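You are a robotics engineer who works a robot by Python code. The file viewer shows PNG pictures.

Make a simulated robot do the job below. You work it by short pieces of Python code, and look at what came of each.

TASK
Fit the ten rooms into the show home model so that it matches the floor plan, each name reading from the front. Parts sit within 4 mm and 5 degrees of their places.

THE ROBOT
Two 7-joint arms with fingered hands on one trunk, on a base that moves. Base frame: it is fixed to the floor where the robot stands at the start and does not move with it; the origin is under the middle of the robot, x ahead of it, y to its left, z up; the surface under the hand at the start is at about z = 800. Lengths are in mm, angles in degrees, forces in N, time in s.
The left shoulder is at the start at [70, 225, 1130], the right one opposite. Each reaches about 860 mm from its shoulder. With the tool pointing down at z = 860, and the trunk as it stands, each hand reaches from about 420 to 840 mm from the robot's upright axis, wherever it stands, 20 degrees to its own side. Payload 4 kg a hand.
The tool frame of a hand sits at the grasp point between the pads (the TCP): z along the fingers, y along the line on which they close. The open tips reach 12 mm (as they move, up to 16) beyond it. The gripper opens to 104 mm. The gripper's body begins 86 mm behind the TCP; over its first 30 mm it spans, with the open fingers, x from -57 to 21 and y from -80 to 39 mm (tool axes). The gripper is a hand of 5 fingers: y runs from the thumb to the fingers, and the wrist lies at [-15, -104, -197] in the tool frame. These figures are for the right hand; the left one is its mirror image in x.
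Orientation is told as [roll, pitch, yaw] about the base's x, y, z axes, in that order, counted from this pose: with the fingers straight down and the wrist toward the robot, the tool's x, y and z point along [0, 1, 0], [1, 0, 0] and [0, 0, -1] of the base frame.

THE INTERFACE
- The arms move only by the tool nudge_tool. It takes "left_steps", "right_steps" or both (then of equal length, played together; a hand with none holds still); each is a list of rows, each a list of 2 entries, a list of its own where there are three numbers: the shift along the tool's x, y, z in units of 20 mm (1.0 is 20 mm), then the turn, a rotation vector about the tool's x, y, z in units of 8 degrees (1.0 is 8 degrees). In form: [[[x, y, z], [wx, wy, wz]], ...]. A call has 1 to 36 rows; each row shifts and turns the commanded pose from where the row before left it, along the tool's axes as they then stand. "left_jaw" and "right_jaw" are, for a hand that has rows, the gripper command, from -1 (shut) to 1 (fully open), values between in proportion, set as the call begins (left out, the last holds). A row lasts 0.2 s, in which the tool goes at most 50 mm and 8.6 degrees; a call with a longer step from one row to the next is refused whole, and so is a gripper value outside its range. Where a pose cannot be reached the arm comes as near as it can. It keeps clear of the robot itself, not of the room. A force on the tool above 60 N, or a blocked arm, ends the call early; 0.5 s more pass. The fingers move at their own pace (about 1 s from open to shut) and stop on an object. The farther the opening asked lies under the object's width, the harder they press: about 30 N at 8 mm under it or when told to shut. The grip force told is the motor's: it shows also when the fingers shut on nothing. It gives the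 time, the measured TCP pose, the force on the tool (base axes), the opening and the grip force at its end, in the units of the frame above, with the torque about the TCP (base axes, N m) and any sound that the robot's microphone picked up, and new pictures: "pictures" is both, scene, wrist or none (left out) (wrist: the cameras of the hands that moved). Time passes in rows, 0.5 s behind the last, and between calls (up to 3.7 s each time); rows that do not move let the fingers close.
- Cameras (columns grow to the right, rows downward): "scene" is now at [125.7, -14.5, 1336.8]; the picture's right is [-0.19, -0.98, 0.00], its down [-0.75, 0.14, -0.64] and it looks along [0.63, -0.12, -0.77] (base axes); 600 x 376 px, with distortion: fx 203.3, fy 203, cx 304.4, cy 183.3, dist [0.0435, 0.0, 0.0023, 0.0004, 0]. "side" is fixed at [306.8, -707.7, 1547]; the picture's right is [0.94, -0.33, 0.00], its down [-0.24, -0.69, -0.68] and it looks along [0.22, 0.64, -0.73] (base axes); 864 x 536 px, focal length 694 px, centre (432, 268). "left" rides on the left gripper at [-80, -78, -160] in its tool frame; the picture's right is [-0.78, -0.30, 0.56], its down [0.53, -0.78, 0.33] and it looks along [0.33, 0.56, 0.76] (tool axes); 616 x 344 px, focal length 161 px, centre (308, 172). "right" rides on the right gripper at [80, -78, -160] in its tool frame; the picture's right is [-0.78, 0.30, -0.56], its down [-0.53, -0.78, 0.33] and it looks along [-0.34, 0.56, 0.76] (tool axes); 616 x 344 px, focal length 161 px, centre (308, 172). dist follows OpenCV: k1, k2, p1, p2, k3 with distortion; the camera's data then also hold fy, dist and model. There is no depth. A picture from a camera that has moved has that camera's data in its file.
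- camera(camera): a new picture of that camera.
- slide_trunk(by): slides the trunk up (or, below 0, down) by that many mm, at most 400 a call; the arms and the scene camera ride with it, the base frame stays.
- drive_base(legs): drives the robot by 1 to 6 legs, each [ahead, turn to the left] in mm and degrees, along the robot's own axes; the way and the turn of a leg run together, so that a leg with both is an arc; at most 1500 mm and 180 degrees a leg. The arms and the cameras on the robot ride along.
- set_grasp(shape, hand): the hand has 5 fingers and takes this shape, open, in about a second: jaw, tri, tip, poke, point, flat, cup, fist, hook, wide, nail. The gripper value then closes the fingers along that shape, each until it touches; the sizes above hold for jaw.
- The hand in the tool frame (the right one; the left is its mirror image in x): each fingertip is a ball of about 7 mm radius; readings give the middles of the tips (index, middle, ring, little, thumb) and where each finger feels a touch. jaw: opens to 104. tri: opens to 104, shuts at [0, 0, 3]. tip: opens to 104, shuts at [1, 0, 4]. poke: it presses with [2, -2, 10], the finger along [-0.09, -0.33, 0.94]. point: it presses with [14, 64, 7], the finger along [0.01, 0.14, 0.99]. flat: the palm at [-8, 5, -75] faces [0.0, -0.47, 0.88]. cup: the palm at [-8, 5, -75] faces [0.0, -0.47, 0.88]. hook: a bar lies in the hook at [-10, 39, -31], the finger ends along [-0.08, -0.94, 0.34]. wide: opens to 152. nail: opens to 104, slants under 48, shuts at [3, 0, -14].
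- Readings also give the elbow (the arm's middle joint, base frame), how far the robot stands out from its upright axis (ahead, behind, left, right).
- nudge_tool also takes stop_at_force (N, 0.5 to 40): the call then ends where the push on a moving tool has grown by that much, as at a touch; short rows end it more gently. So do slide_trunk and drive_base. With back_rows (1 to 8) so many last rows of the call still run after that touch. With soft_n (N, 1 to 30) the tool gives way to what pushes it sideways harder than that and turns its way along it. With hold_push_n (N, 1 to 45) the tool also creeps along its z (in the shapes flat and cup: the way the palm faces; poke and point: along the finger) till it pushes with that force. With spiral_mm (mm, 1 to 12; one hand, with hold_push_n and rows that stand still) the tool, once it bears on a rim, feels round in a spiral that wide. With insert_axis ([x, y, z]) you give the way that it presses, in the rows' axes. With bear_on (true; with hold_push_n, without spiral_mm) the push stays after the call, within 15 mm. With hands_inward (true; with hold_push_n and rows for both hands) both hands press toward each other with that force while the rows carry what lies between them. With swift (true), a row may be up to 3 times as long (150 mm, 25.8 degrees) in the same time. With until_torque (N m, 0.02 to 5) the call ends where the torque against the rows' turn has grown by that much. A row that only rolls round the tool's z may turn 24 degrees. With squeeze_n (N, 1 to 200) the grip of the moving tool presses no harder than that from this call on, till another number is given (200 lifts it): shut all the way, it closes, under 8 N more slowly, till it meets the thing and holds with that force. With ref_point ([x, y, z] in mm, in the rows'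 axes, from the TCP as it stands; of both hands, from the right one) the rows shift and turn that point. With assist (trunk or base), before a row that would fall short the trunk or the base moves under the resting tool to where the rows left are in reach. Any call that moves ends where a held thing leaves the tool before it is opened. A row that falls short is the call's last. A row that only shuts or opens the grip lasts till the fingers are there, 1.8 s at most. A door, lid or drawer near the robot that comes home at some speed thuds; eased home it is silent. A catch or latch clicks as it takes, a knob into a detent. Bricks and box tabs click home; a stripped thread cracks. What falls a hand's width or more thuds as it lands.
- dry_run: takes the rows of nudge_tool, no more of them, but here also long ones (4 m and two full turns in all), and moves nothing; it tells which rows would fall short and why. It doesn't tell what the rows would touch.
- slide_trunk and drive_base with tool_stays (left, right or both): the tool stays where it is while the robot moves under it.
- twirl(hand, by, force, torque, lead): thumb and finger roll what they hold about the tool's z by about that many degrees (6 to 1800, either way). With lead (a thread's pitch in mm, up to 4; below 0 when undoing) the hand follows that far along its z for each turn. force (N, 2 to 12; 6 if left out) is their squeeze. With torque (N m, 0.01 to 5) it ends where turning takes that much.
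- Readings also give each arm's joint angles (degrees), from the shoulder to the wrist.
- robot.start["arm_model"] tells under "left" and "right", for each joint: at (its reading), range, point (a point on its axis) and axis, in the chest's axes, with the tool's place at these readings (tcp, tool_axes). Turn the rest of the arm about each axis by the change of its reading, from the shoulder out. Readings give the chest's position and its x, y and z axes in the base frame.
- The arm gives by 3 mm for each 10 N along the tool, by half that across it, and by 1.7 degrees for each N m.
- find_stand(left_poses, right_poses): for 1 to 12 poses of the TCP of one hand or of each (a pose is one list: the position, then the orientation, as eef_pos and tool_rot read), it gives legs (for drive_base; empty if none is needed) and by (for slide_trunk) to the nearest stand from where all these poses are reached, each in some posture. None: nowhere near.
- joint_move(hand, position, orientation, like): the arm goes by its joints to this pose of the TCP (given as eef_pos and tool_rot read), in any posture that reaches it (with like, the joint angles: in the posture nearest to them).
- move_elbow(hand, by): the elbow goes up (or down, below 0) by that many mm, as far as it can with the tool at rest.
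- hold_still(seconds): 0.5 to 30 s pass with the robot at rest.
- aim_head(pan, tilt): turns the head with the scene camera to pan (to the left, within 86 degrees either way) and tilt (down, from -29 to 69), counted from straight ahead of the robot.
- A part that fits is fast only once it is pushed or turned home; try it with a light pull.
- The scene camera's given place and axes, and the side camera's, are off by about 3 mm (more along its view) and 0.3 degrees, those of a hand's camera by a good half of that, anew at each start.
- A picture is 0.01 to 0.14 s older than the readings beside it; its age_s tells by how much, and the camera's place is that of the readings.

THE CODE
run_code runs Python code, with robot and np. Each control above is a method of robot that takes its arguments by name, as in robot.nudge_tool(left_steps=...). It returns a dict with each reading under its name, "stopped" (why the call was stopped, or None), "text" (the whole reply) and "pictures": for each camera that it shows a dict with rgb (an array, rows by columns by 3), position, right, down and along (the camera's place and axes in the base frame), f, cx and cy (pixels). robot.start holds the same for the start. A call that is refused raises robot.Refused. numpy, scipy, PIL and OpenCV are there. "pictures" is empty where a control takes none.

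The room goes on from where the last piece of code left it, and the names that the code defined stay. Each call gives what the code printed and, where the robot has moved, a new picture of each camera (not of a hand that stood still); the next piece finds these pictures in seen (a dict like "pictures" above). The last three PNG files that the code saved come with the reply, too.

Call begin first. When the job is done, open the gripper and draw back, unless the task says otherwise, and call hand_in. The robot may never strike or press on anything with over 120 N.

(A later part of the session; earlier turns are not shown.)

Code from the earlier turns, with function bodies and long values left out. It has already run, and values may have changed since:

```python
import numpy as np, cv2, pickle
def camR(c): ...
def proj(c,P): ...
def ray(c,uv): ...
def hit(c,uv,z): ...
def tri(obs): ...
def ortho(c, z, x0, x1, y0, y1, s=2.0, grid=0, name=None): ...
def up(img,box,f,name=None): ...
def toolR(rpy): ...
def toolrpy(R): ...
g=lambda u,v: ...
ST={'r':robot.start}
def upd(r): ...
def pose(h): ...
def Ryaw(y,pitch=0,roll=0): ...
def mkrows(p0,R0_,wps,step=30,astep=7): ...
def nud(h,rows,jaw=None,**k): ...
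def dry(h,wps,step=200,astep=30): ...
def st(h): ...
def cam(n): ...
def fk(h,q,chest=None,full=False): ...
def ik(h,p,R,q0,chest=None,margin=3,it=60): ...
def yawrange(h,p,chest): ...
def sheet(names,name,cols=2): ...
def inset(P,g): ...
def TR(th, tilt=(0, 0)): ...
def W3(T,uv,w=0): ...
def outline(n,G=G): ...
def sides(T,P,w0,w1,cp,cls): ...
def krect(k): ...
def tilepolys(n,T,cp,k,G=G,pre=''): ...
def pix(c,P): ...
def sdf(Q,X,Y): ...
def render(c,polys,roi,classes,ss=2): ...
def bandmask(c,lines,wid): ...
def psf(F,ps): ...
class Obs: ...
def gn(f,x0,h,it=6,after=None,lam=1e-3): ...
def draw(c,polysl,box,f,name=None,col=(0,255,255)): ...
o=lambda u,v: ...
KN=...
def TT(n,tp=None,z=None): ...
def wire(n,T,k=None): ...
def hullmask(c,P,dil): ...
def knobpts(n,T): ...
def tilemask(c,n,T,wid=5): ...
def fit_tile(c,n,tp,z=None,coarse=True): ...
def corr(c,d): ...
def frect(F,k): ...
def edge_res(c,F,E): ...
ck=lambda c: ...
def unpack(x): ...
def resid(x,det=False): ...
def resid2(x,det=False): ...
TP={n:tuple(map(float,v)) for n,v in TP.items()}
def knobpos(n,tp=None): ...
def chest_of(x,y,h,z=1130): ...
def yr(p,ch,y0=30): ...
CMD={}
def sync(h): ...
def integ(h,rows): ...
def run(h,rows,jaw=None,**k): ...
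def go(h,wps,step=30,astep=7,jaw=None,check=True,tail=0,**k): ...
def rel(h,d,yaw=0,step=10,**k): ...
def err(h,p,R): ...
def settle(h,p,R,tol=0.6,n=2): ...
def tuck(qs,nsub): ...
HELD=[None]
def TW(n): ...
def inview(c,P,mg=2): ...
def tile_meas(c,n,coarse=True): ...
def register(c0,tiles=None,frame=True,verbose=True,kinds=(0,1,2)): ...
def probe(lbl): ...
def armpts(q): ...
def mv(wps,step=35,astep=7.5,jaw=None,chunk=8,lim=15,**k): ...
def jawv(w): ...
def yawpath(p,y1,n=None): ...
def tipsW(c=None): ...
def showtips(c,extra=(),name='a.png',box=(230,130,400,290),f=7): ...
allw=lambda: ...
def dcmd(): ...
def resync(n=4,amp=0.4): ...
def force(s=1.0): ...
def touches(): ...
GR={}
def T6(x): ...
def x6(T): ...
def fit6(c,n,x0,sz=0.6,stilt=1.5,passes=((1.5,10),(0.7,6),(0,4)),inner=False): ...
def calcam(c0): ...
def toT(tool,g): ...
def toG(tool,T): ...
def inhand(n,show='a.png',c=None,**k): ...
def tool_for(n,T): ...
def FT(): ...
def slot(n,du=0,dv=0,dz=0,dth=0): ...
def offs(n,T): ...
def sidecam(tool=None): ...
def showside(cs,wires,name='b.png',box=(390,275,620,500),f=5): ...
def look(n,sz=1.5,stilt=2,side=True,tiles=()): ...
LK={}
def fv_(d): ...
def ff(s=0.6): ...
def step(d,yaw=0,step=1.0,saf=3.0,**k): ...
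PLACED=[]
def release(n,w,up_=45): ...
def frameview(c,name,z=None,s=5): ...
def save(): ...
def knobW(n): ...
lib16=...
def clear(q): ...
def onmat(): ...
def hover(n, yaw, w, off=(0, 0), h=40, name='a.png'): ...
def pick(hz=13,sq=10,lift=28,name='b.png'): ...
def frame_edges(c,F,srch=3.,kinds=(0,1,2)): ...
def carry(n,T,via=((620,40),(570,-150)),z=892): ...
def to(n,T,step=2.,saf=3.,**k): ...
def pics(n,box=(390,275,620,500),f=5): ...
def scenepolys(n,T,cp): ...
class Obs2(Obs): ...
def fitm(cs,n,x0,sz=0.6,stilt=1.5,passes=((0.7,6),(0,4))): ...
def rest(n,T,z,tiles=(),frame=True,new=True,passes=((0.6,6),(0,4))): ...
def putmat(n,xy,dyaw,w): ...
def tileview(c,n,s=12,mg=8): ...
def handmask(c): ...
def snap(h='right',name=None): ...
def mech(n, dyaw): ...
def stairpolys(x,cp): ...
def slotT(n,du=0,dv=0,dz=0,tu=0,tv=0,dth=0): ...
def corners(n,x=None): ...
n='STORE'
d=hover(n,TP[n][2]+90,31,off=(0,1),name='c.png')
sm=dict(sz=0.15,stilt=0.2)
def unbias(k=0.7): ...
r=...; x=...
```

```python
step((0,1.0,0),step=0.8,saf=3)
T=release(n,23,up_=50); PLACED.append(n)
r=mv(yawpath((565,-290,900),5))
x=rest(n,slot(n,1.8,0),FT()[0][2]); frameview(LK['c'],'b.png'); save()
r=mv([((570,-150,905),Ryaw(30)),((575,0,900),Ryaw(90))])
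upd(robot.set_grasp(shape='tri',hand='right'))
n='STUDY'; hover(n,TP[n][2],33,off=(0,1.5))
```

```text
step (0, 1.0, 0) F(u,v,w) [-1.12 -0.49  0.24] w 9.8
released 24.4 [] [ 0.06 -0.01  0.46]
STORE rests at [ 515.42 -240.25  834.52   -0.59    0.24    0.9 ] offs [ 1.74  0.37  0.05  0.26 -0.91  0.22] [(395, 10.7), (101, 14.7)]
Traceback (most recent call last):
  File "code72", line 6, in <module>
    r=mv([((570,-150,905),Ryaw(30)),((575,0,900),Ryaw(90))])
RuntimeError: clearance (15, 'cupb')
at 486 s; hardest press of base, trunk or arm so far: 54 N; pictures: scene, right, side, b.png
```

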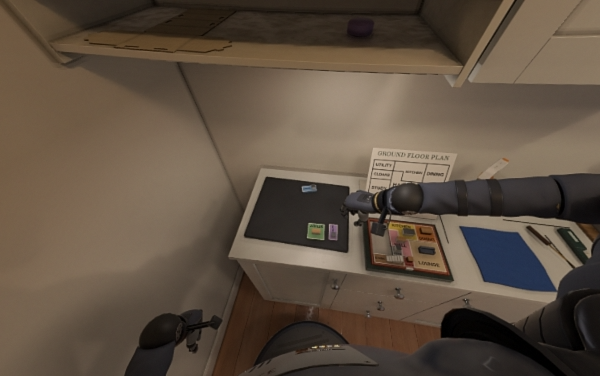

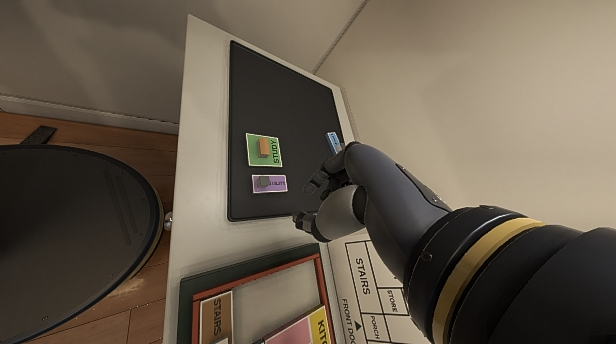

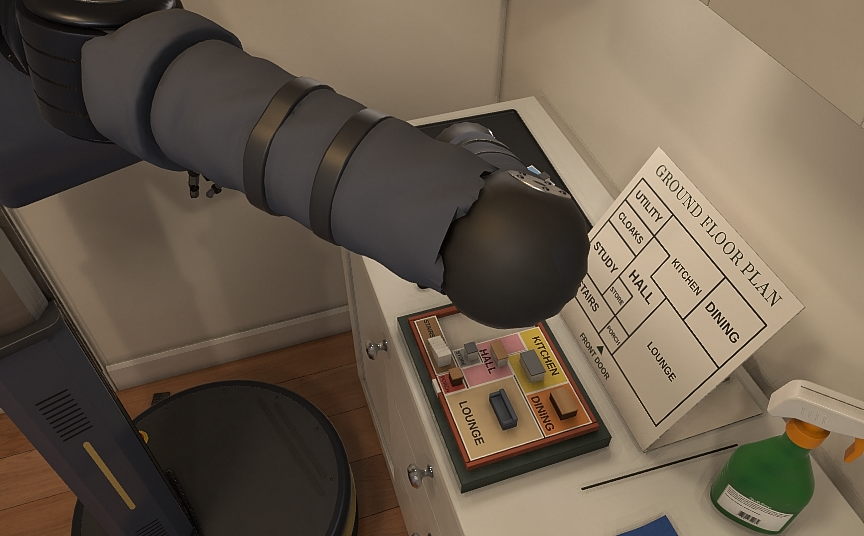

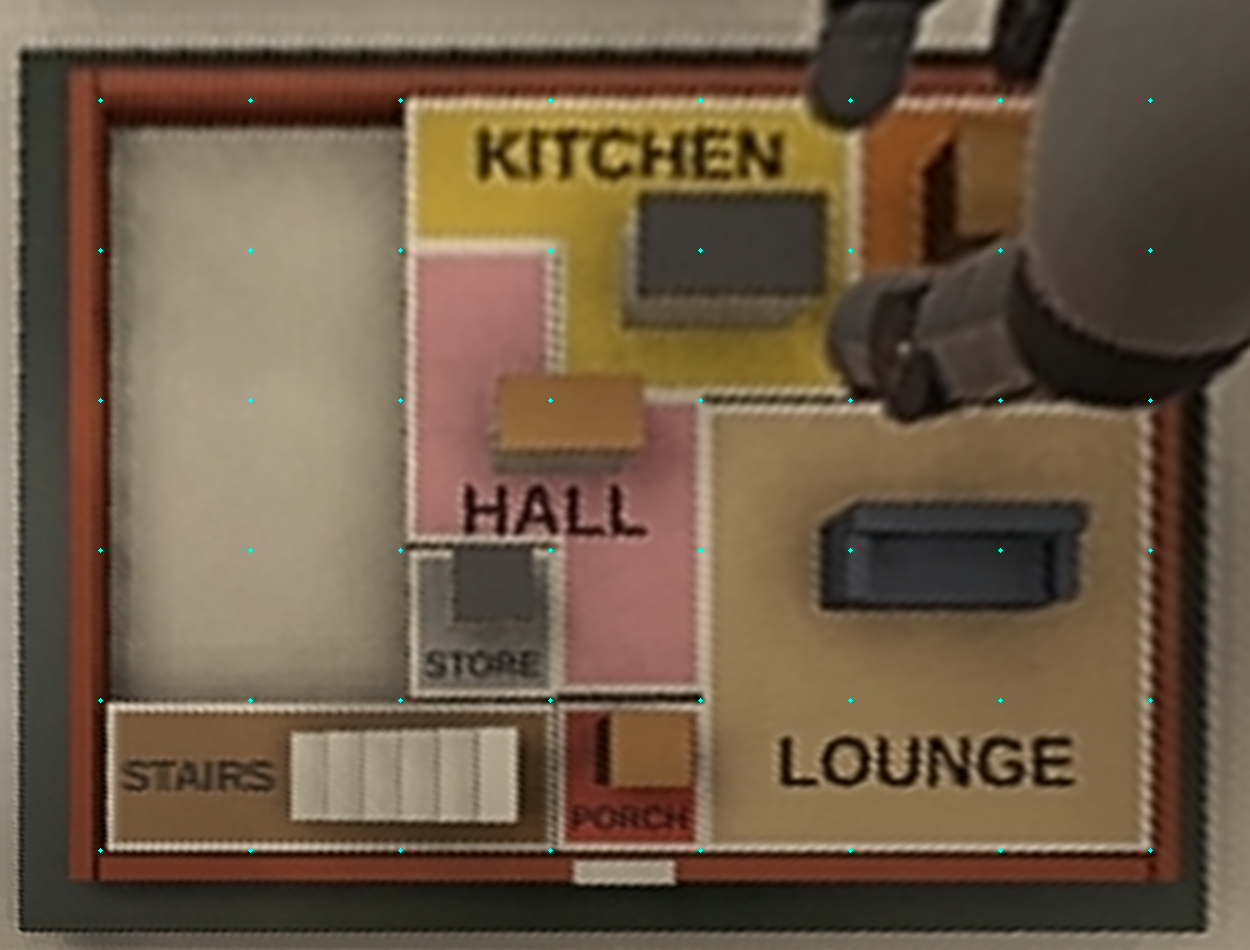

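```python
st('right'); print(clear(ST['r']['right_joint angles']))
def elbow_down(zmax=1200):
    e=ST['r']['right_elbow']
    if e[2]>zmax+10 and e[0]>390:
        r=upd(robot.move_elbow(hand='right',by=float(max(-90,zmax-e[2])))); sync('right'); print('elbow',r['right_elbow'],clear(r['right_joint angles']))
elbow_down(1170)
r=mv(yawpath((575,0,900),90)); st('right'); print(clear(ST['r']['right_joint angles']))
upd(robot.set_grasp(shape='tri',hand='right'))
elbow_down(1170)
r=mv(yawpath((565,20,885),135),jaw=jawv(33)); st('right'); print(clear(ST['r']['right_joint angles']))
elbow_down(1170)
n='STUDY'; hover(n,TP[n][2],33,off=(0,1.5)); print(clear(ST['r']['right_joint angles']))
```

```text
right pos [572.1, -83.9, 901.1] rot [0.0, -0.2, 56.6] F [0.9, -0.2, 0.0] w 24.4 gf 0.1 q [78.8, 69.3, -114.4, 122.7, 41.3, -30.5, 38.1] elb [448.0, -446.9, 1244.6]
(45, 'cupb')
elbow [403.6, -458.9, 1173.8] (115, 'stand')
right pos [574.6, -0.7, 901.6] rot [0.0, -0.1, 90.4] F [0.2, -0.3, 0.5] w 24.4 gf 0.1 q [47.9, 52.8, -69.7, 107.9, 79.0, -50.0, -27.9] elb [468.2, -386.0, 1139.5]
(119, 'cupb')
right pos [565.5, 19.0, 887.0] rot [0.2, 0.1, 135.0] F [-0.5, -0.5, -0.8] w 34.6 gf 0.1 q [53.3, 38.9, -71.4, 89.4, 98.5, -73.7, -77.8] elb [497.9, -315.3, 1123.1]
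(117, 'stand')
bias [ 0.43 -0.56  1.29]
reg [ 0.14 -0.21  0.17  0.03  0.01 -0.01] {'UTILITY': 0.01} edges 0 
   true tcp [557.42  23.58 852.37] [  -0.03   -0.1  -179.25] minus read [-0.4   0.04  0.06]
STUDY moved by [ 0.22 -0.26  0.03] rms 9.5 524
right pos [557.6, 22.8, 853.9] rot [0.0, -0.1, -179.3] F [0.5, 0.7, -1.3] w 34.6 gf 0.1 q [58.0, 24.4, -79.3, 73.2, 96.4, -95.3, -116.6] elb [523.2, -229.8, 1117.5]
(113, 'cupb')
at 500 s; hardest press of base, trunk or arm so far: 54 N; pictures: scene, right, side, a.png
```

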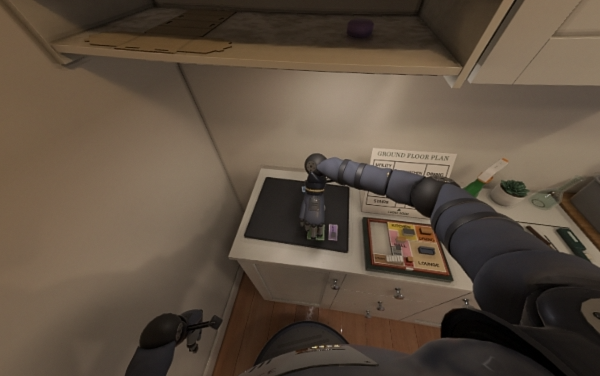

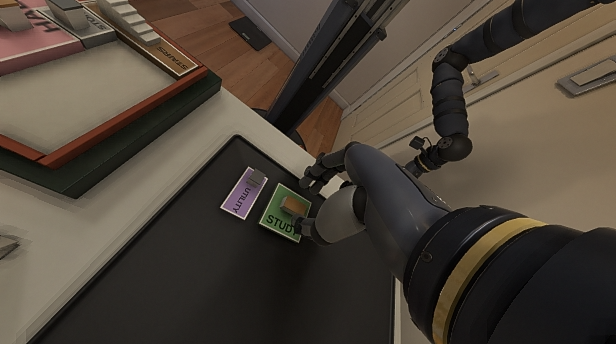

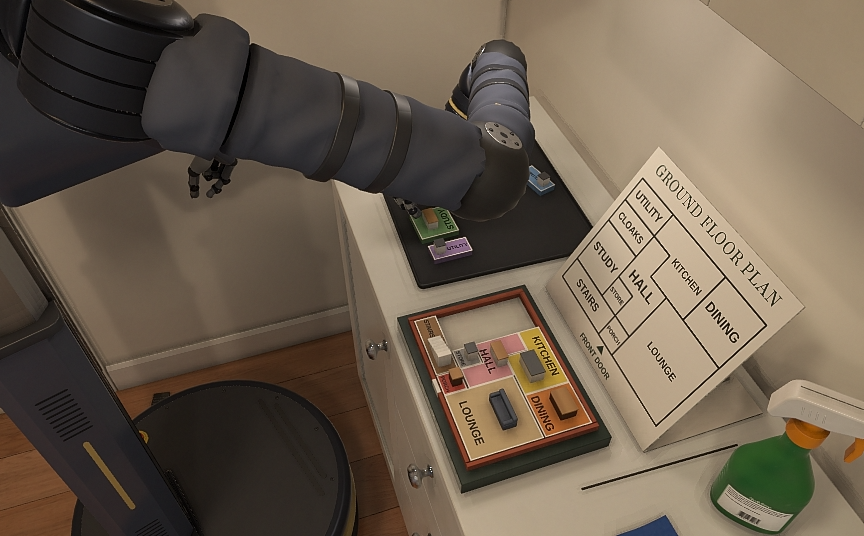

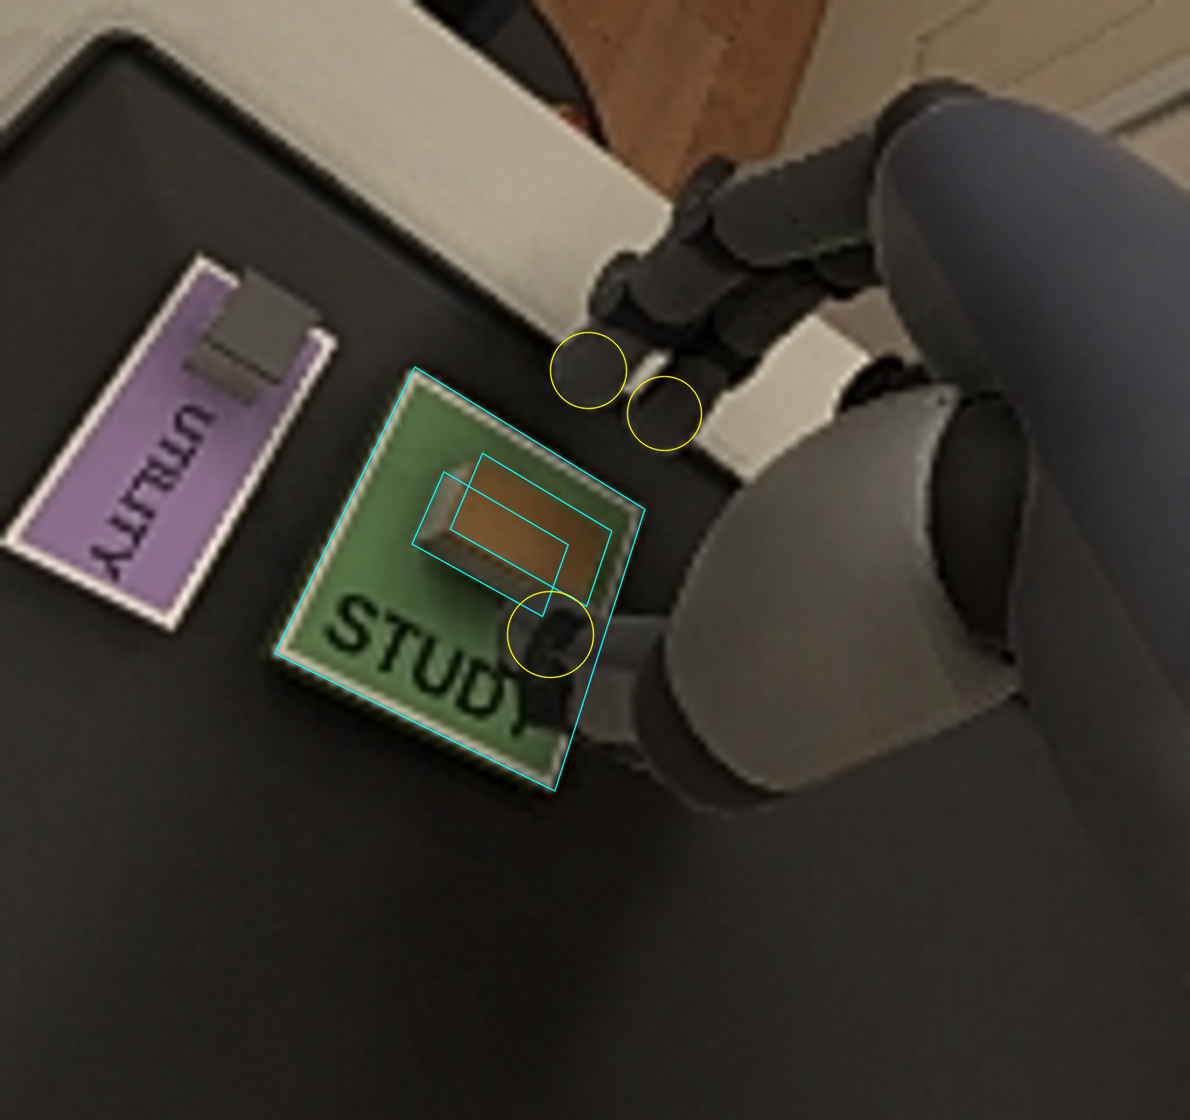

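```python
if pick(hz=13.5,sq=10,name='c.png'):
    r=mv([(CMD['right'][0]*[1,1,0]+[0,0,885],None)])
    r=mv(yawpath((620,30,885),10)); st('right'); inhand(n,None,sz=0.1,stilt=.2,passes=((0,4),))
    sm=dict(sz=0.15,stilt=0.15)
    carry(n,slotT(n,-3,8,32,0,7),via=((570,-100),)); look(n,**sm); corners(n); unbias(.5)
    to(n,slotT(n,-3,8,17,0,7),step=4); look(n,**sm); corners(n); unbias(.5)
    r,f=to(n,slotT(n,-3,8,9.5,0,7)); look(n,**sm); corners(n); pics(n)
```

```text
right pos [556.5, 24.8, 830.6] rot [0.0, -0.1, -179.3] F [0.2, 0.4, -0.4] w 34.6 gf 0.1 q [56.4, 22.9, -79.8, 69.9, 94.9, -93.8, -118.9] elb [519.1, -220.2, 1111.2]
[-0.35  0.14 -0.13] []
grip 10.8 9.5 [[9.2, 10.2, 3.7], [-9.4, 9.7, 4.0], [-25.0, -7.6, -63.5], [-35.4, -7.4, -68.1], [0.8, -15.9, 2.6]] ['right_touch: [[9.3, 4.8, 2.0], [-8.5, 4.6, 2.5], -, -, [0.3, -10.9, 2.2]]']
inhand STUDY change [ 0.25 -0.   -0.   -3.84 -0.08 -0.15] now [ 565.29   24.03  814.41 -183.26   -0.08   -0.15] rms 8.5 in tool [ 0.94 -9.17 15.52]
weight [ 0.04  0.33 -0.18] ['right_touch: [[8.9, 4.8, 2.6], [-8.7, 3.9, 3.2], -, -, [-0.6, -10.7, 2.5]]']
inhand STUDY change [ 0.5   0.45  0.09  2.33  0.11 -0.5 ] now [565.26  24.08 841.58 179.13   0.07  -0.8 ] rms 16.4 in tool [ 0.49 -9.67 15.42]
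right pos [619.1, 30.3, 886.0] rot [-0.3, 0.1, 10.0] F [-0.1, -0.4, -0.4] w 11.3 gf 9.8 q [33.4, 32.6, -58.7, 111.0, 11.3, -85.1, 67.0] elb [443.2, -298.4, 1047.9]
inhand STUDY change [ 0.05  0.36  0.03 -2.47 -0.06 -0.  ] now [608.85  30.37 868.27   5.83  -0.35   0.89] rms 12.0 in tool [ 0.84 -9.56 15.39]
bias [-1.12  1.78 -0.13]
right pos [547.1, -191.5, 881.9] rot [6.9, -1.3, 3.1] F [0.6, 0.3, 0.1] w 11.2 gf 9.6 q [2.5, 80.3, -48.3, 132.4, 5.8, -53.6, 94.9] elb [346.1, -497.8, 1210.3]
STUDY offs [-5.03  7.31 32.6  -0.08  0.01  6.93] [(516, 10.7), (158, 16.0)] slip [ 0.1   0.08 -0.72] true-cmd [ 0.4   0.25 -0.01]
   bottom corners FL,FR,BR,BL (du,dv,above top plane): [[-6.1, 7.4, 26.3], [-6.5, 7.3, 19.1], [-6.4, 7.3, 19.1], [-6.0, 7.4, 26.3]]
  F(u,v,w) [-0.    0.14 -0.42] w 11.2
STUDY offs [-2.16  7.85 18.12 -0.15 -0.08  6.84] [(531, 10.2), (168, 9.3)] slip [ 0.07 -0.1  -0.33] true-cmd [-0.05 -0.85  0.78]
   bottom corners FL,FR,BR,BL (du,dv,above top plane): [[-3.2, 7.9, 11.8], [-3.6, 7.8, 4.7], [-3.5, 7.8, 4.6], [-3.1, 7.9, 11.7]]
  F(u,v,w) [-0.34  0.03 -0.17] w 11.2
STUDY offs [-2.11  8.36  9.41 -0.19 -0.18  6.63] [(529, 8.8), (175, 7.3)] slip [-0.18  0.08  0.41] true-cmd [ 0.26 -0.73  0.33]
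   bottom corners FL,FR,BR,BL (du,dv,above top plane): [[-3.2, 8.4, 3.0], [-3.6, 8.2, -3.9], [-3.4, 8.2, -4.1], [-3.0, 8.4, 2.8]]
at 525 s; hardest press of base, trunk or arm so far: 54 N; pictures: scene, right, side, c.png, b.png, a.png
```

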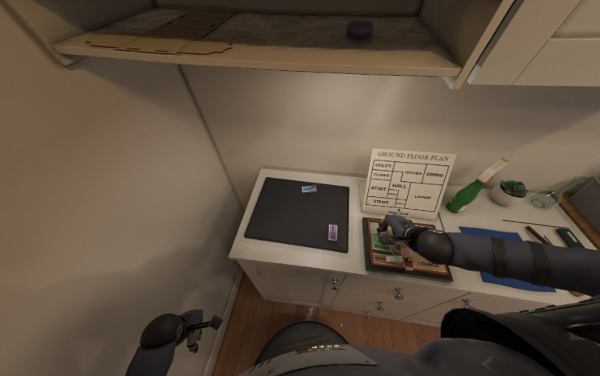

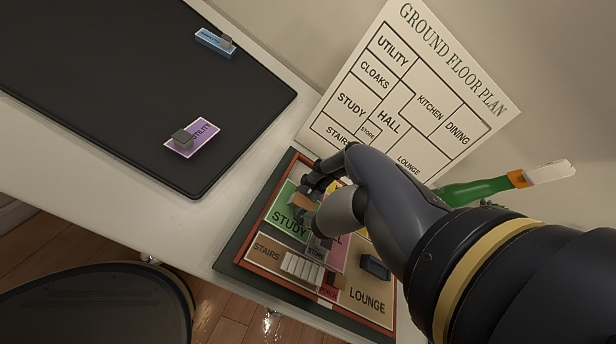

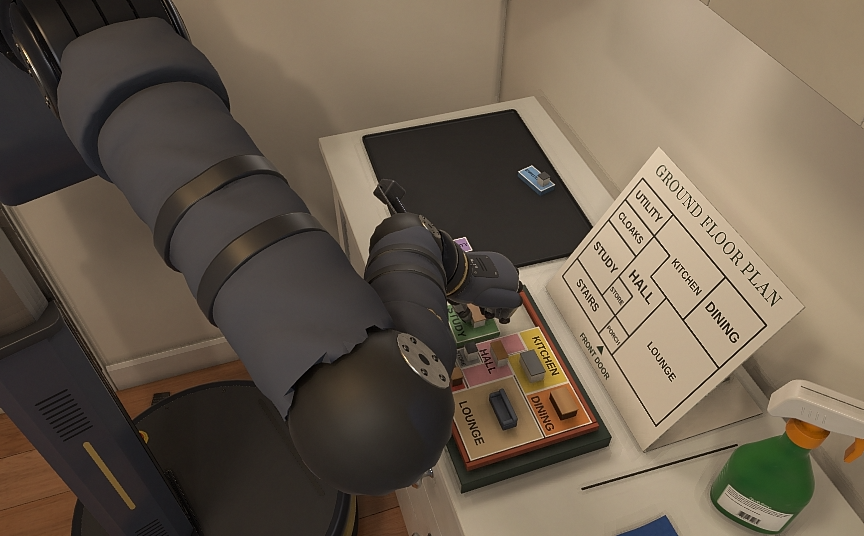

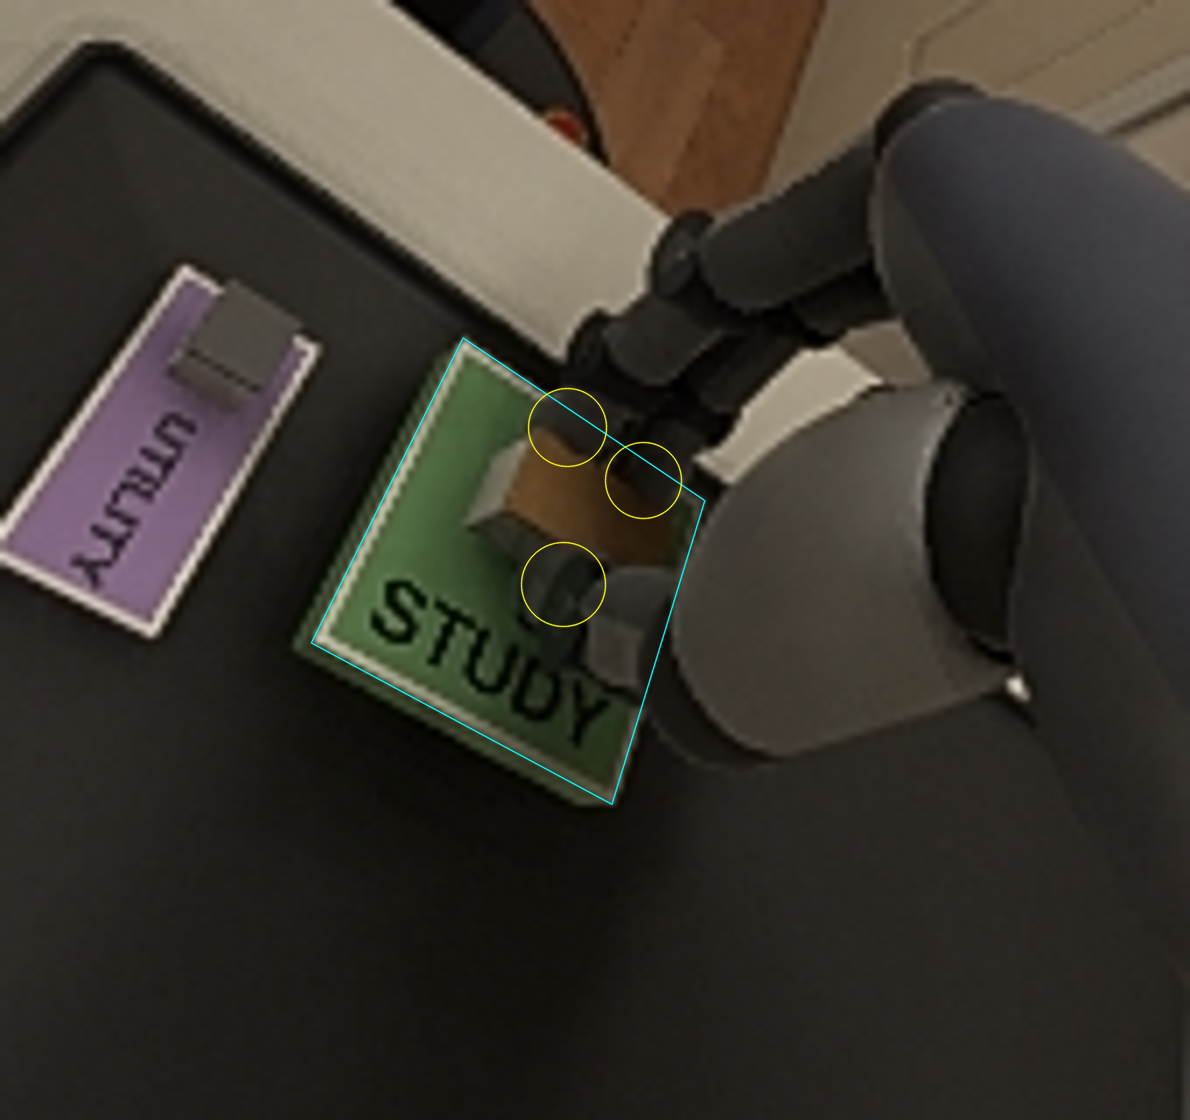

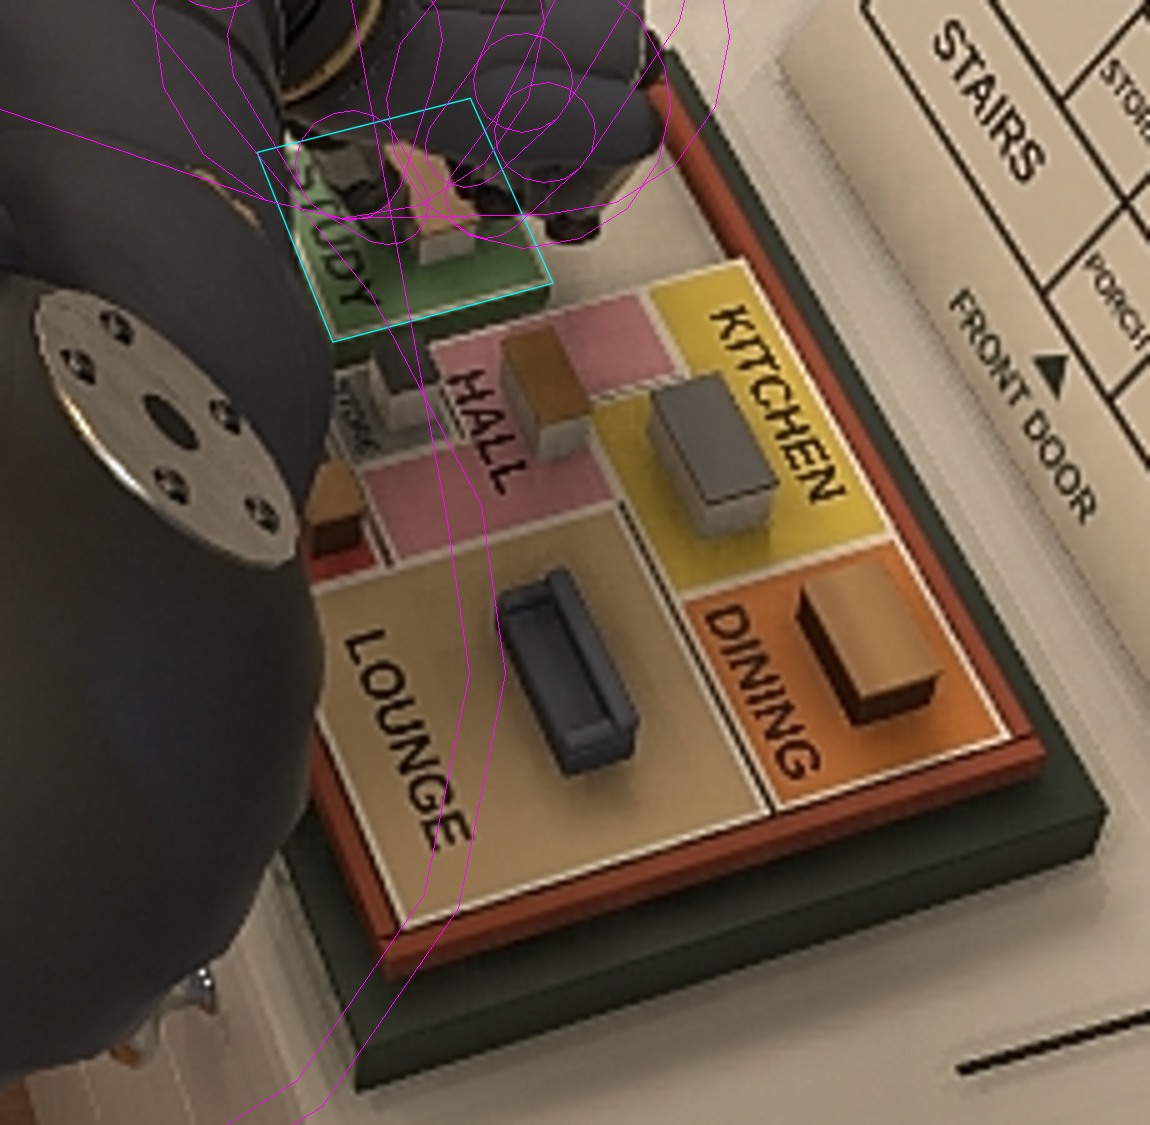

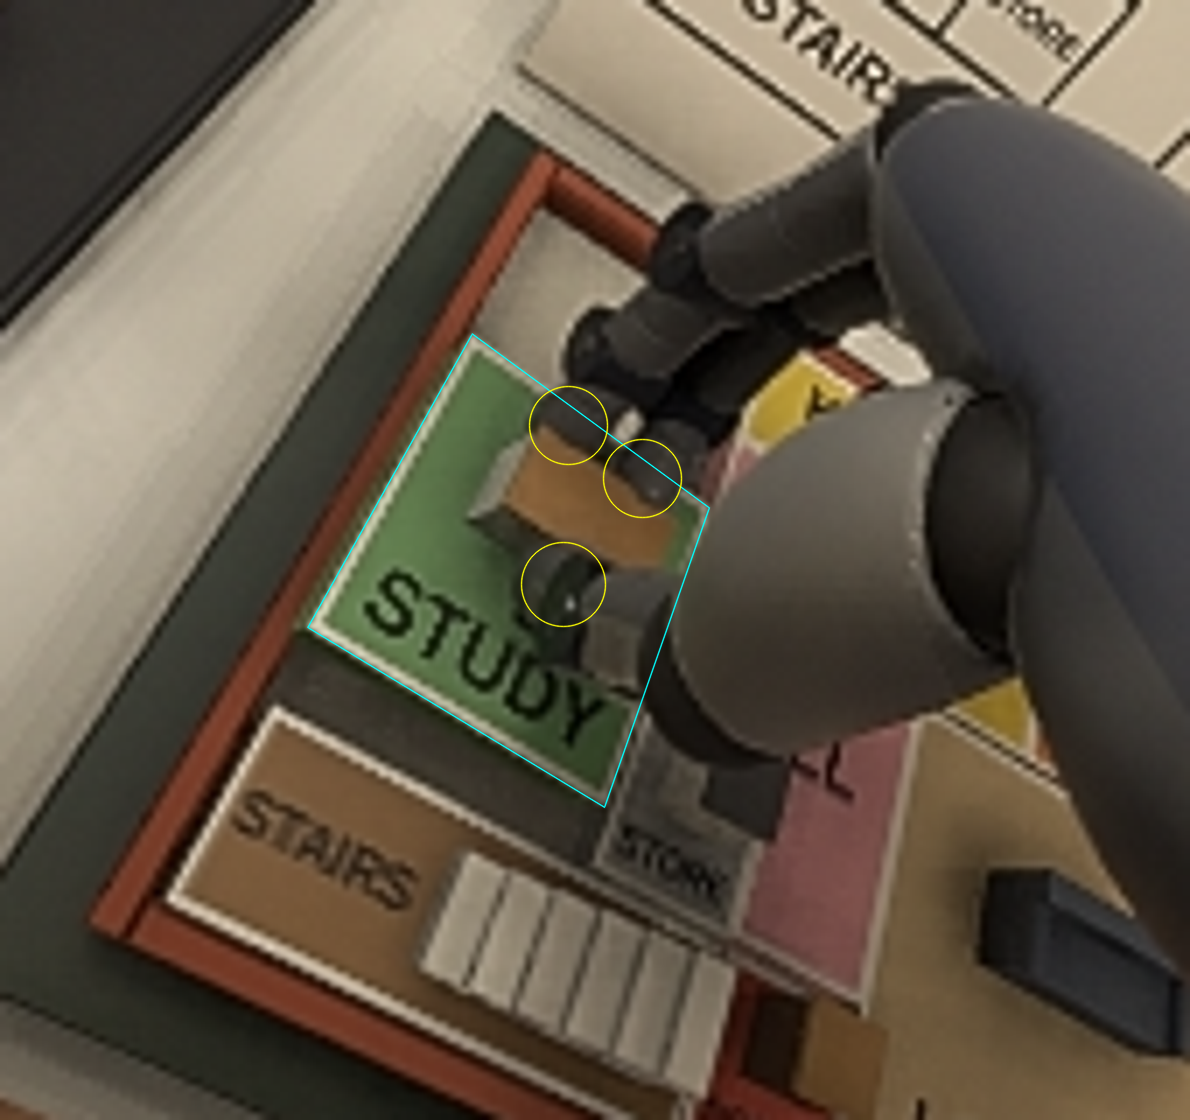

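```python
unbias(.4)
r,f=to(n,slotT(n,3.3,7,9.0,0,7),step=1,saf=4); look(n,**sm); corners(n)
r,f=to(n,slotT(n,2.8,7,4.5,0,3.5),step=1,saf=4); look(n,**sm); corners(n)
if not r['stopped']:
    r,f=to(n,slotT(n,1.2,5,1.5,0,0),step=1,saf=4); x=look(n,**sm); corners(n)
    if not r['stopped']:
        o_=offs(n,T6(x)); r,f=step((0.6-o_[0],-o_[1]-2.4,0.3-o_[2]),step=1,saf=4); x=look(n,**sm); corners(n)
pics(n)
```

```text
F(u,v,w) [-0.76 -0.32 -0.16] w 12.3
STUDY offs [ 3.29  7.23 10.91 -0.66 -0.02  7.28] [(518, 10.9), (157, 12.9)] slip [ 0.75  0.39 -0.68] true-cmd [-0.14 -0.72  1.16]
   bottom corners FL,FR,BR,BL (du,dv,above top plane): [[1.9, 7.6, 4.8], [1.4, 6.9, -2.7], [2.1, 6.9, -2.8], [2.6, 7.6, 4.7]]
  F(u,v,w) [-2.07 -0.23  0.47] w 12.3
STUDY offs [ 2.98  6.5   5.01 -0.03 -0.05  3.89] [(518, 9.6), (158, 43.5)] slip [ 0.18 -0.03 -0.58] true-cmd [-0.49 -0.37 -0.06]
   bottom corners FL,FR,BR,BL (du,dv,above top plane): [[2.4, 6.5, -2.9], [2.2, 6.5, -7.0], [2.2, 6.5, -7.0], [2.4, 6.5, -3.0]]
  F(u,v,w) [ 0.19 -0.17 -0.2 ] w 12.3
STUDY offs [ 0.6   5.06  1.97 -0.2  -0.58  0.5 ] [(544, 8.1), (184, 11.7)] slip [-0.53  0.04  0.75] true-cmd [-0.    1.08  1.2 ]
   bottom corners FL,FR,BR,BL (du,dv,above top plane): [[0.4, 5.1, -7.5], [0.4, 4.9, -8.0], [0.6, 4.9, -8.6], [0.6, 5.1, -8.1]]
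  step (np.float64(4.768172847380292e-05), np.float64(-7.4578211618585915), np.float64(-1.6689455262011959)) F(u,v,w) [0.38 2.27 0.5 ] w 12.4
STUDY offs [ 2.82 -0.73 -0.55 -0.13 -0.48  0.5 ] [(478, 12.1), (138, 17.5)] slip [-0.12  0.16 -0.33] true-cmd [ 1.47 -1.07  0.02]
   bottom corners FL,FR,BR,BL (du,dv,above top plane): [[2.7, -0.7, -10.0], [2.7, -0.9, -10.6], [2.8, -0.9, -11.1], [2.8, -0.7, -10.5]]
at 534 s; hardest press of base, trunk or arm so far: 54 N; pictures: scene, right, side, b.png, a.png
```

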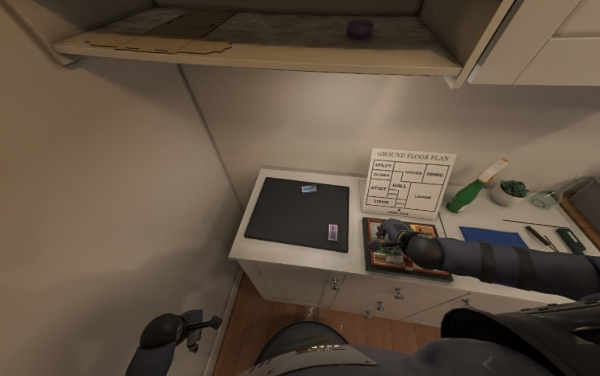

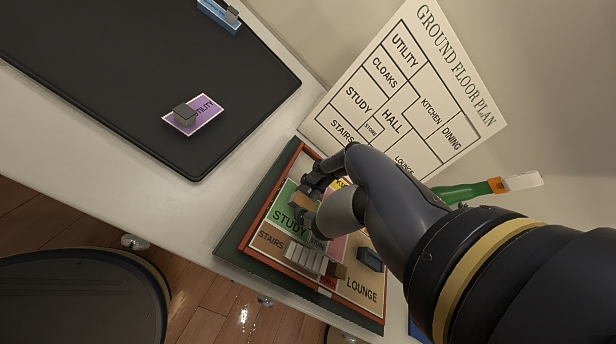

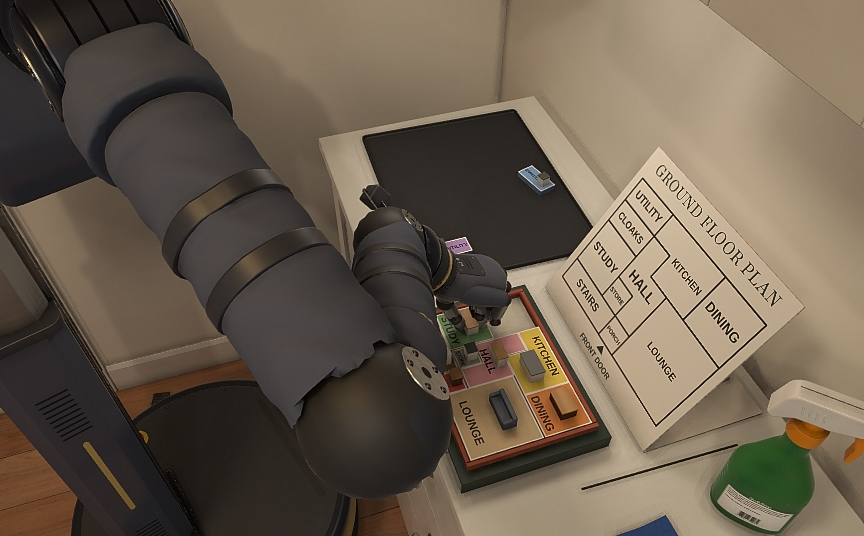

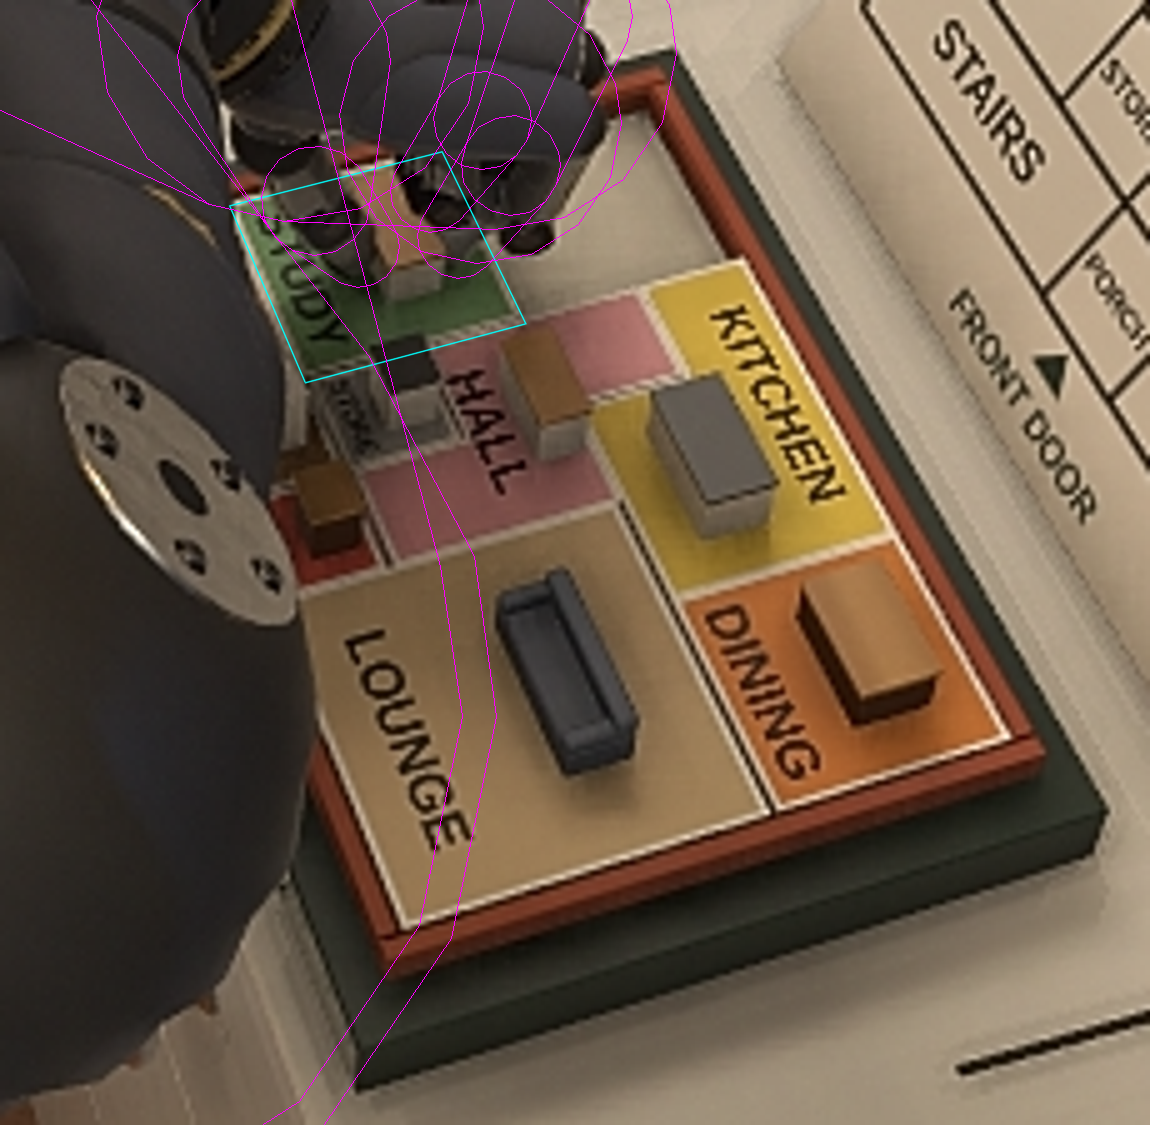

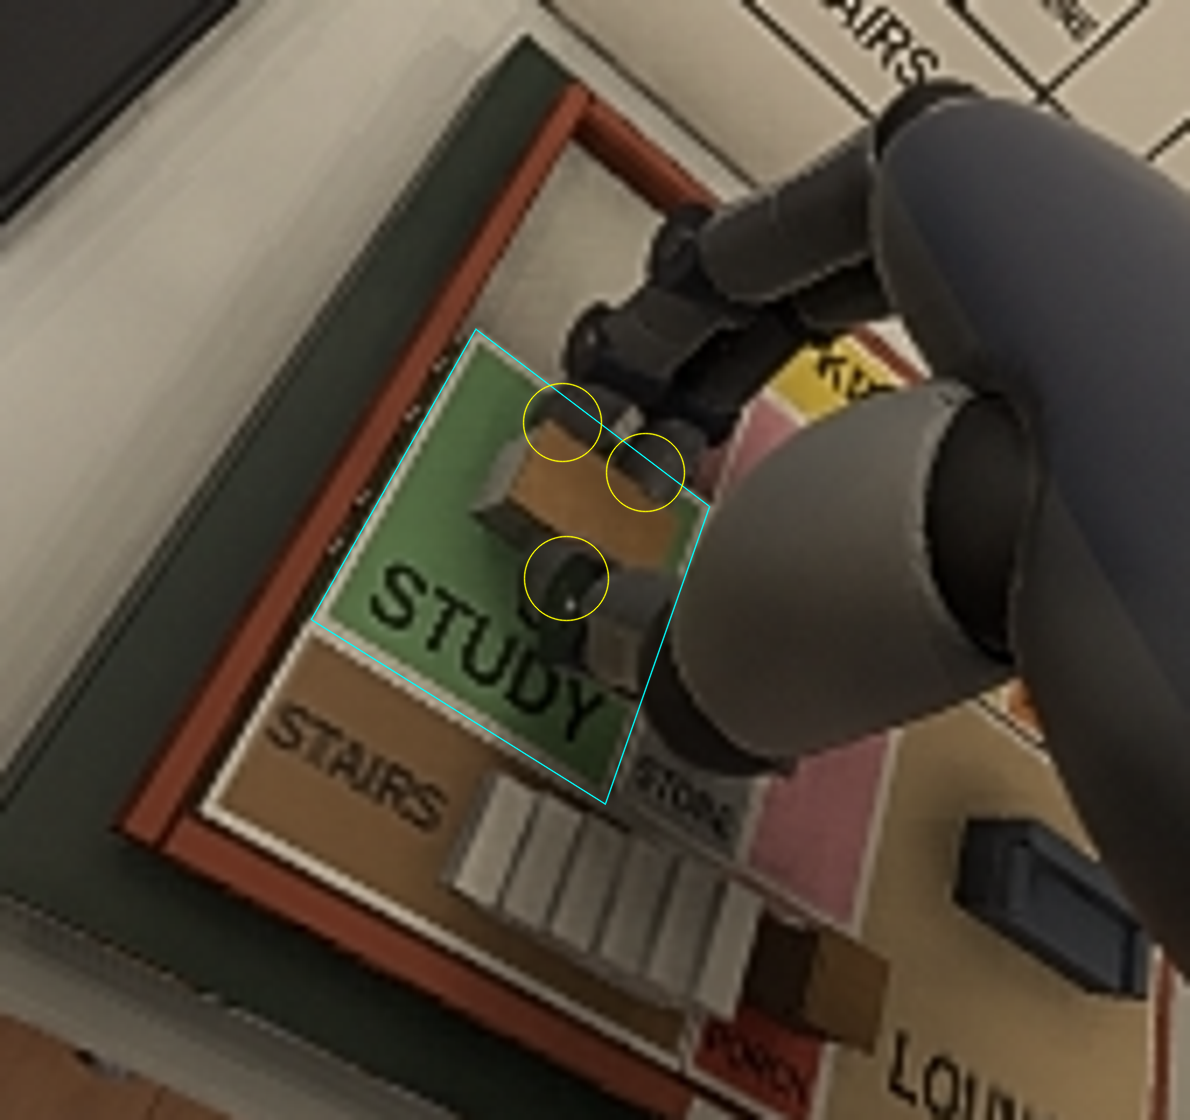

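```python
import inspect
print(n,HELD,PLACED); st('right')
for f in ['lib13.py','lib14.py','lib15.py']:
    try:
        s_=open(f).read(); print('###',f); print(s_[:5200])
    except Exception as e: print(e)
```

```text
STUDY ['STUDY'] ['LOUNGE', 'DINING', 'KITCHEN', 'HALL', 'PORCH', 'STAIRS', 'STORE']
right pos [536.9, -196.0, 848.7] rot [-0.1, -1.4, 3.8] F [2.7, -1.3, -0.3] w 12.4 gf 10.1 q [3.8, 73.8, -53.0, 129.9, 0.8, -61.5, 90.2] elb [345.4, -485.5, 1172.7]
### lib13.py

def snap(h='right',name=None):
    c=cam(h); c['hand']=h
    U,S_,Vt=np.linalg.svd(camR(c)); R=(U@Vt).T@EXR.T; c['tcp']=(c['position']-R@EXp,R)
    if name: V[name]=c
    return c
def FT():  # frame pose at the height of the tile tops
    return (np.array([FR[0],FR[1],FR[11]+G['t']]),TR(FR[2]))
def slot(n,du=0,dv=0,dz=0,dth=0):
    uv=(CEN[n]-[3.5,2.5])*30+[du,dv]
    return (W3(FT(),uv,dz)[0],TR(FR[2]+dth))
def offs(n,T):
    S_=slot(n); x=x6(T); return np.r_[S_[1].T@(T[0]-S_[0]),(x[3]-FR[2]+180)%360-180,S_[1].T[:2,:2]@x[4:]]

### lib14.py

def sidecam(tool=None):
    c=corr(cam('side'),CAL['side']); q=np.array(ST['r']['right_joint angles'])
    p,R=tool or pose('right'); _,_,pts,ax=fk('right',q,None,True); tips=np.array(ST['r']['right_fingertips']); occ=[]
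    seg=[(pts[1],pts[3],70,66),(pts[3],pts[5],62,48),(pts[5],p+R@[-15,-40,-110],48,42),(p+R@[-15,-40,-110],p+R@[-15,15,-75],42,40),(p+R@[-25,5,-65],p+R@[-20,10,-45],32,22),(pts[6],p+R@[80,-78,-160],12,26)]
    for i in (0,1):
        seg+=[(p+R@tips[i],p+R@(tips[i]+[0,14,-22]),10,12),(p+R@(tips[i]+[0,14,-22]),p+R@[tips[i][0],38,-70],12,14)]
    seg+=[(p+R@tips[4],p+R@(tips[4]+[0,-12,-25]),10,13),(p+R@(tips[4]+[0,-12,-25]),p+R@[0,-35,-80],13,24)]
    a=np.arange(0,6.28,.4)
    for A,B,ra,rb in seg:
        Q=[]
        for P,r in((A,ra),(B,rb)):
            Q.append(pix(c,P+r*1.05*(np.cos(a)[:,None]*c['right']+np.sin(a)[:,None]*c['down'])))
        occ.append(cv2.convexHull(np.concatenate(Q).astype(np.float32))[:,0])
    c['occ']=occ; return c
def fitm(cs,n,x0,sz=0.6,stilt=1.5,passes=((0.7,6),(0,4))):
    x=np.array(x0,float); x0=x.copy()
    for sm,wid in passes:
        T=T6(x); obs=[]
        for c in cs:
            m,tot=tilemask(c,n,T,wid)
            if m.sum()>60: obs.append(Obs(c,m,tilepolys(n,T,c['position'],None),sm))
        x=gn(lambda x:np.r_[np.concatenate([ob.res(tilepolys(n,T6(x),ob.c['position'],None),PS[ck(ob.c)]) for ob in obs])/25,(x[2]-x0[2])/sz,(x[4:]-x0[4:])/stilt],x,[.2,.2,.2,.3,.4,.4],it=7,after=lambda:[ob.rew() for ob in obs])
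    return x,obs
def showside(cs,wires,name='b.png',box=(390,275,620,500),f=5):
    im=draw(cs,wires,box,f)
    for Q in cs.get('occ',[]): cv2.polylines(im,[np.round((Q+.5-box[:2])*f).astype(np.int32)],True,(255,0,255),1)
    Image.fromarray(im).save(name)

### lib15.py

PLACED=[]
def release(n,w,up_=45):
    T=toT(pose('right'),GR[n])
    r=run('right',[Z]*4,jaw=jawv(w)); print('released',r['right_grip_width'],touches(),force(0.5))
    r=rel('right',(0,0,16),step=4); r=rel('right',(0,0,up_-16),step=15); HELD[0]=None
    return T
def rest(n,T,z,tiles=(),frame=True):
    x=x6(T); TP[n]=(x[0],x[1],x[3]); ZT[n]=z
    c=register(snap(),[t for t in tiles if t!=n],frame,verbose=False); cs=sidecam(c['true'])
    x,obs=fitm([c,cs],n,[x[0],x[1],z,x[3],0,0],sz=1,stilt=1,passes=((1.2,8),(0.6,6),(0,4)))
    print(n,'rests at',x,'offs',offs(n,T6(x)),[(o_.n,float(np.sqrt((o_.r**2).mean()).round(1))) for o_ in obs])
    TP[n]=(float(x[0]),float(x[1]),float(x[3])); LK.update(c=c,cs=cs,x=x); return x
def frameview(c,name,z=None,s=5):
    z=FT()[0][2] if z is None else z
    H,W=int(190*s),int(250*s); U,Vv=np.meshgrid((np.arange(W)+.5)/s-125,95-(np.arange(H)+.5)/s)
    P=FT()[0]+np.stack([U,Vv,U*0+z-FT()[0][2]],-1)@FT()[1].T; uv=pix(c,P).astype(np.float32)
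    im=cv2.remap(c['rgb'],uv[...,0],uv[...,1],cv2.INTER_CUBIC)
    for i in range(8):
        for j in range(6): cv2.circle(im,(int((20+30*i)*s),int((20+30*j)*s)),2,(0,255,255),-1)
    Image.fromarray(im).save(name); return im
at 534 s; hardest press of base, trunk or arm so far: 54 N; pictures: none, as the robot has not moved
```

```python
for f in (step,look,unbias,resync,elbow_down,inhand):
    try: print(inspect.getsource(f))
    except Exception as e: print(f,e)
step((-0.7,0,0))
T=release(n,27,up_=50); PLACED.append(n)
mv([((560,-290,900),Ryaw(0))])
rest(n,slot(n,1,-1),FT()[0][2]); frameview(LK['c'],'b.png'); save()
```

```text
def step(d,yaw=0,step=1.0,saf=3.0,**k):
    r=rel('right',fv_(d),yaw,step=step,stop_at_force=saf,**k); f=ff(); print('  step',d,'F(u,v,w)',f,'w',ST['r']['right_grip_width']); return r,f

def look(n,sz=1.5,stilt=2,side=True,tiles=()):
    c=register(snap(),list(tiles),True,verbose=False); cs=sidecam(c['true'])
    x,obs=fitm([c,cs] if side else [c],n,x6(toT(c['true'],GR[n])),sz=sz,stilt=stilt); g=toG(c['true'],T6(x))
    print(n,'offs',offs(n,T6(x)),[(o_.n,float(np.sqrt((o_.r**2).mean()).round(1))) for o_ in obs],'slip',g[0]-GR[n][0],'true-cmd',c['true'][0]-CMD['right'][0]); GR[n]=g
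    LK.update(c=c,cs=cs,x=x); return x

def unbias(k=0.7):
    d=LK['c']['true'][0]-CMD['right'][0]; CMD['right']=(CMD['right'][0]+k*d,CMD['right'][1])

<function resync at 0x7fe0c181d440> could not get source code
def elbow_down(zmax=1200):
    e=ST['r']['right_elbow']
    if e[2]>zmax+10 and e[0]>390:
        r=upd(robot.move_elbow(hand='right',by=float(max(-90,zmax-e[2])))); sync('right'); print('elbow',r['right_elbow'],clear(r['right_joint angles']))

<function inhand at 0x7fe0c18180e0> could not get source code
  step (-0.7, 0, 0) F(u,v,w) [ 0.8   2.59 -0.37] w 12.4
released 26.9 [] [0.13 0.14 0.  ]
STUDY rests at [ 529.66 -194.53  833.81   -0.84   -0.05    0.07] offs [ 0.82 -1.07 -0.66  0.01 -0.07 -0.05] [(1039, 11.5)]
at 541 s; hardest press of base, trunk or arm so far: 54 N; pictures: scene, right, side, b.png
```

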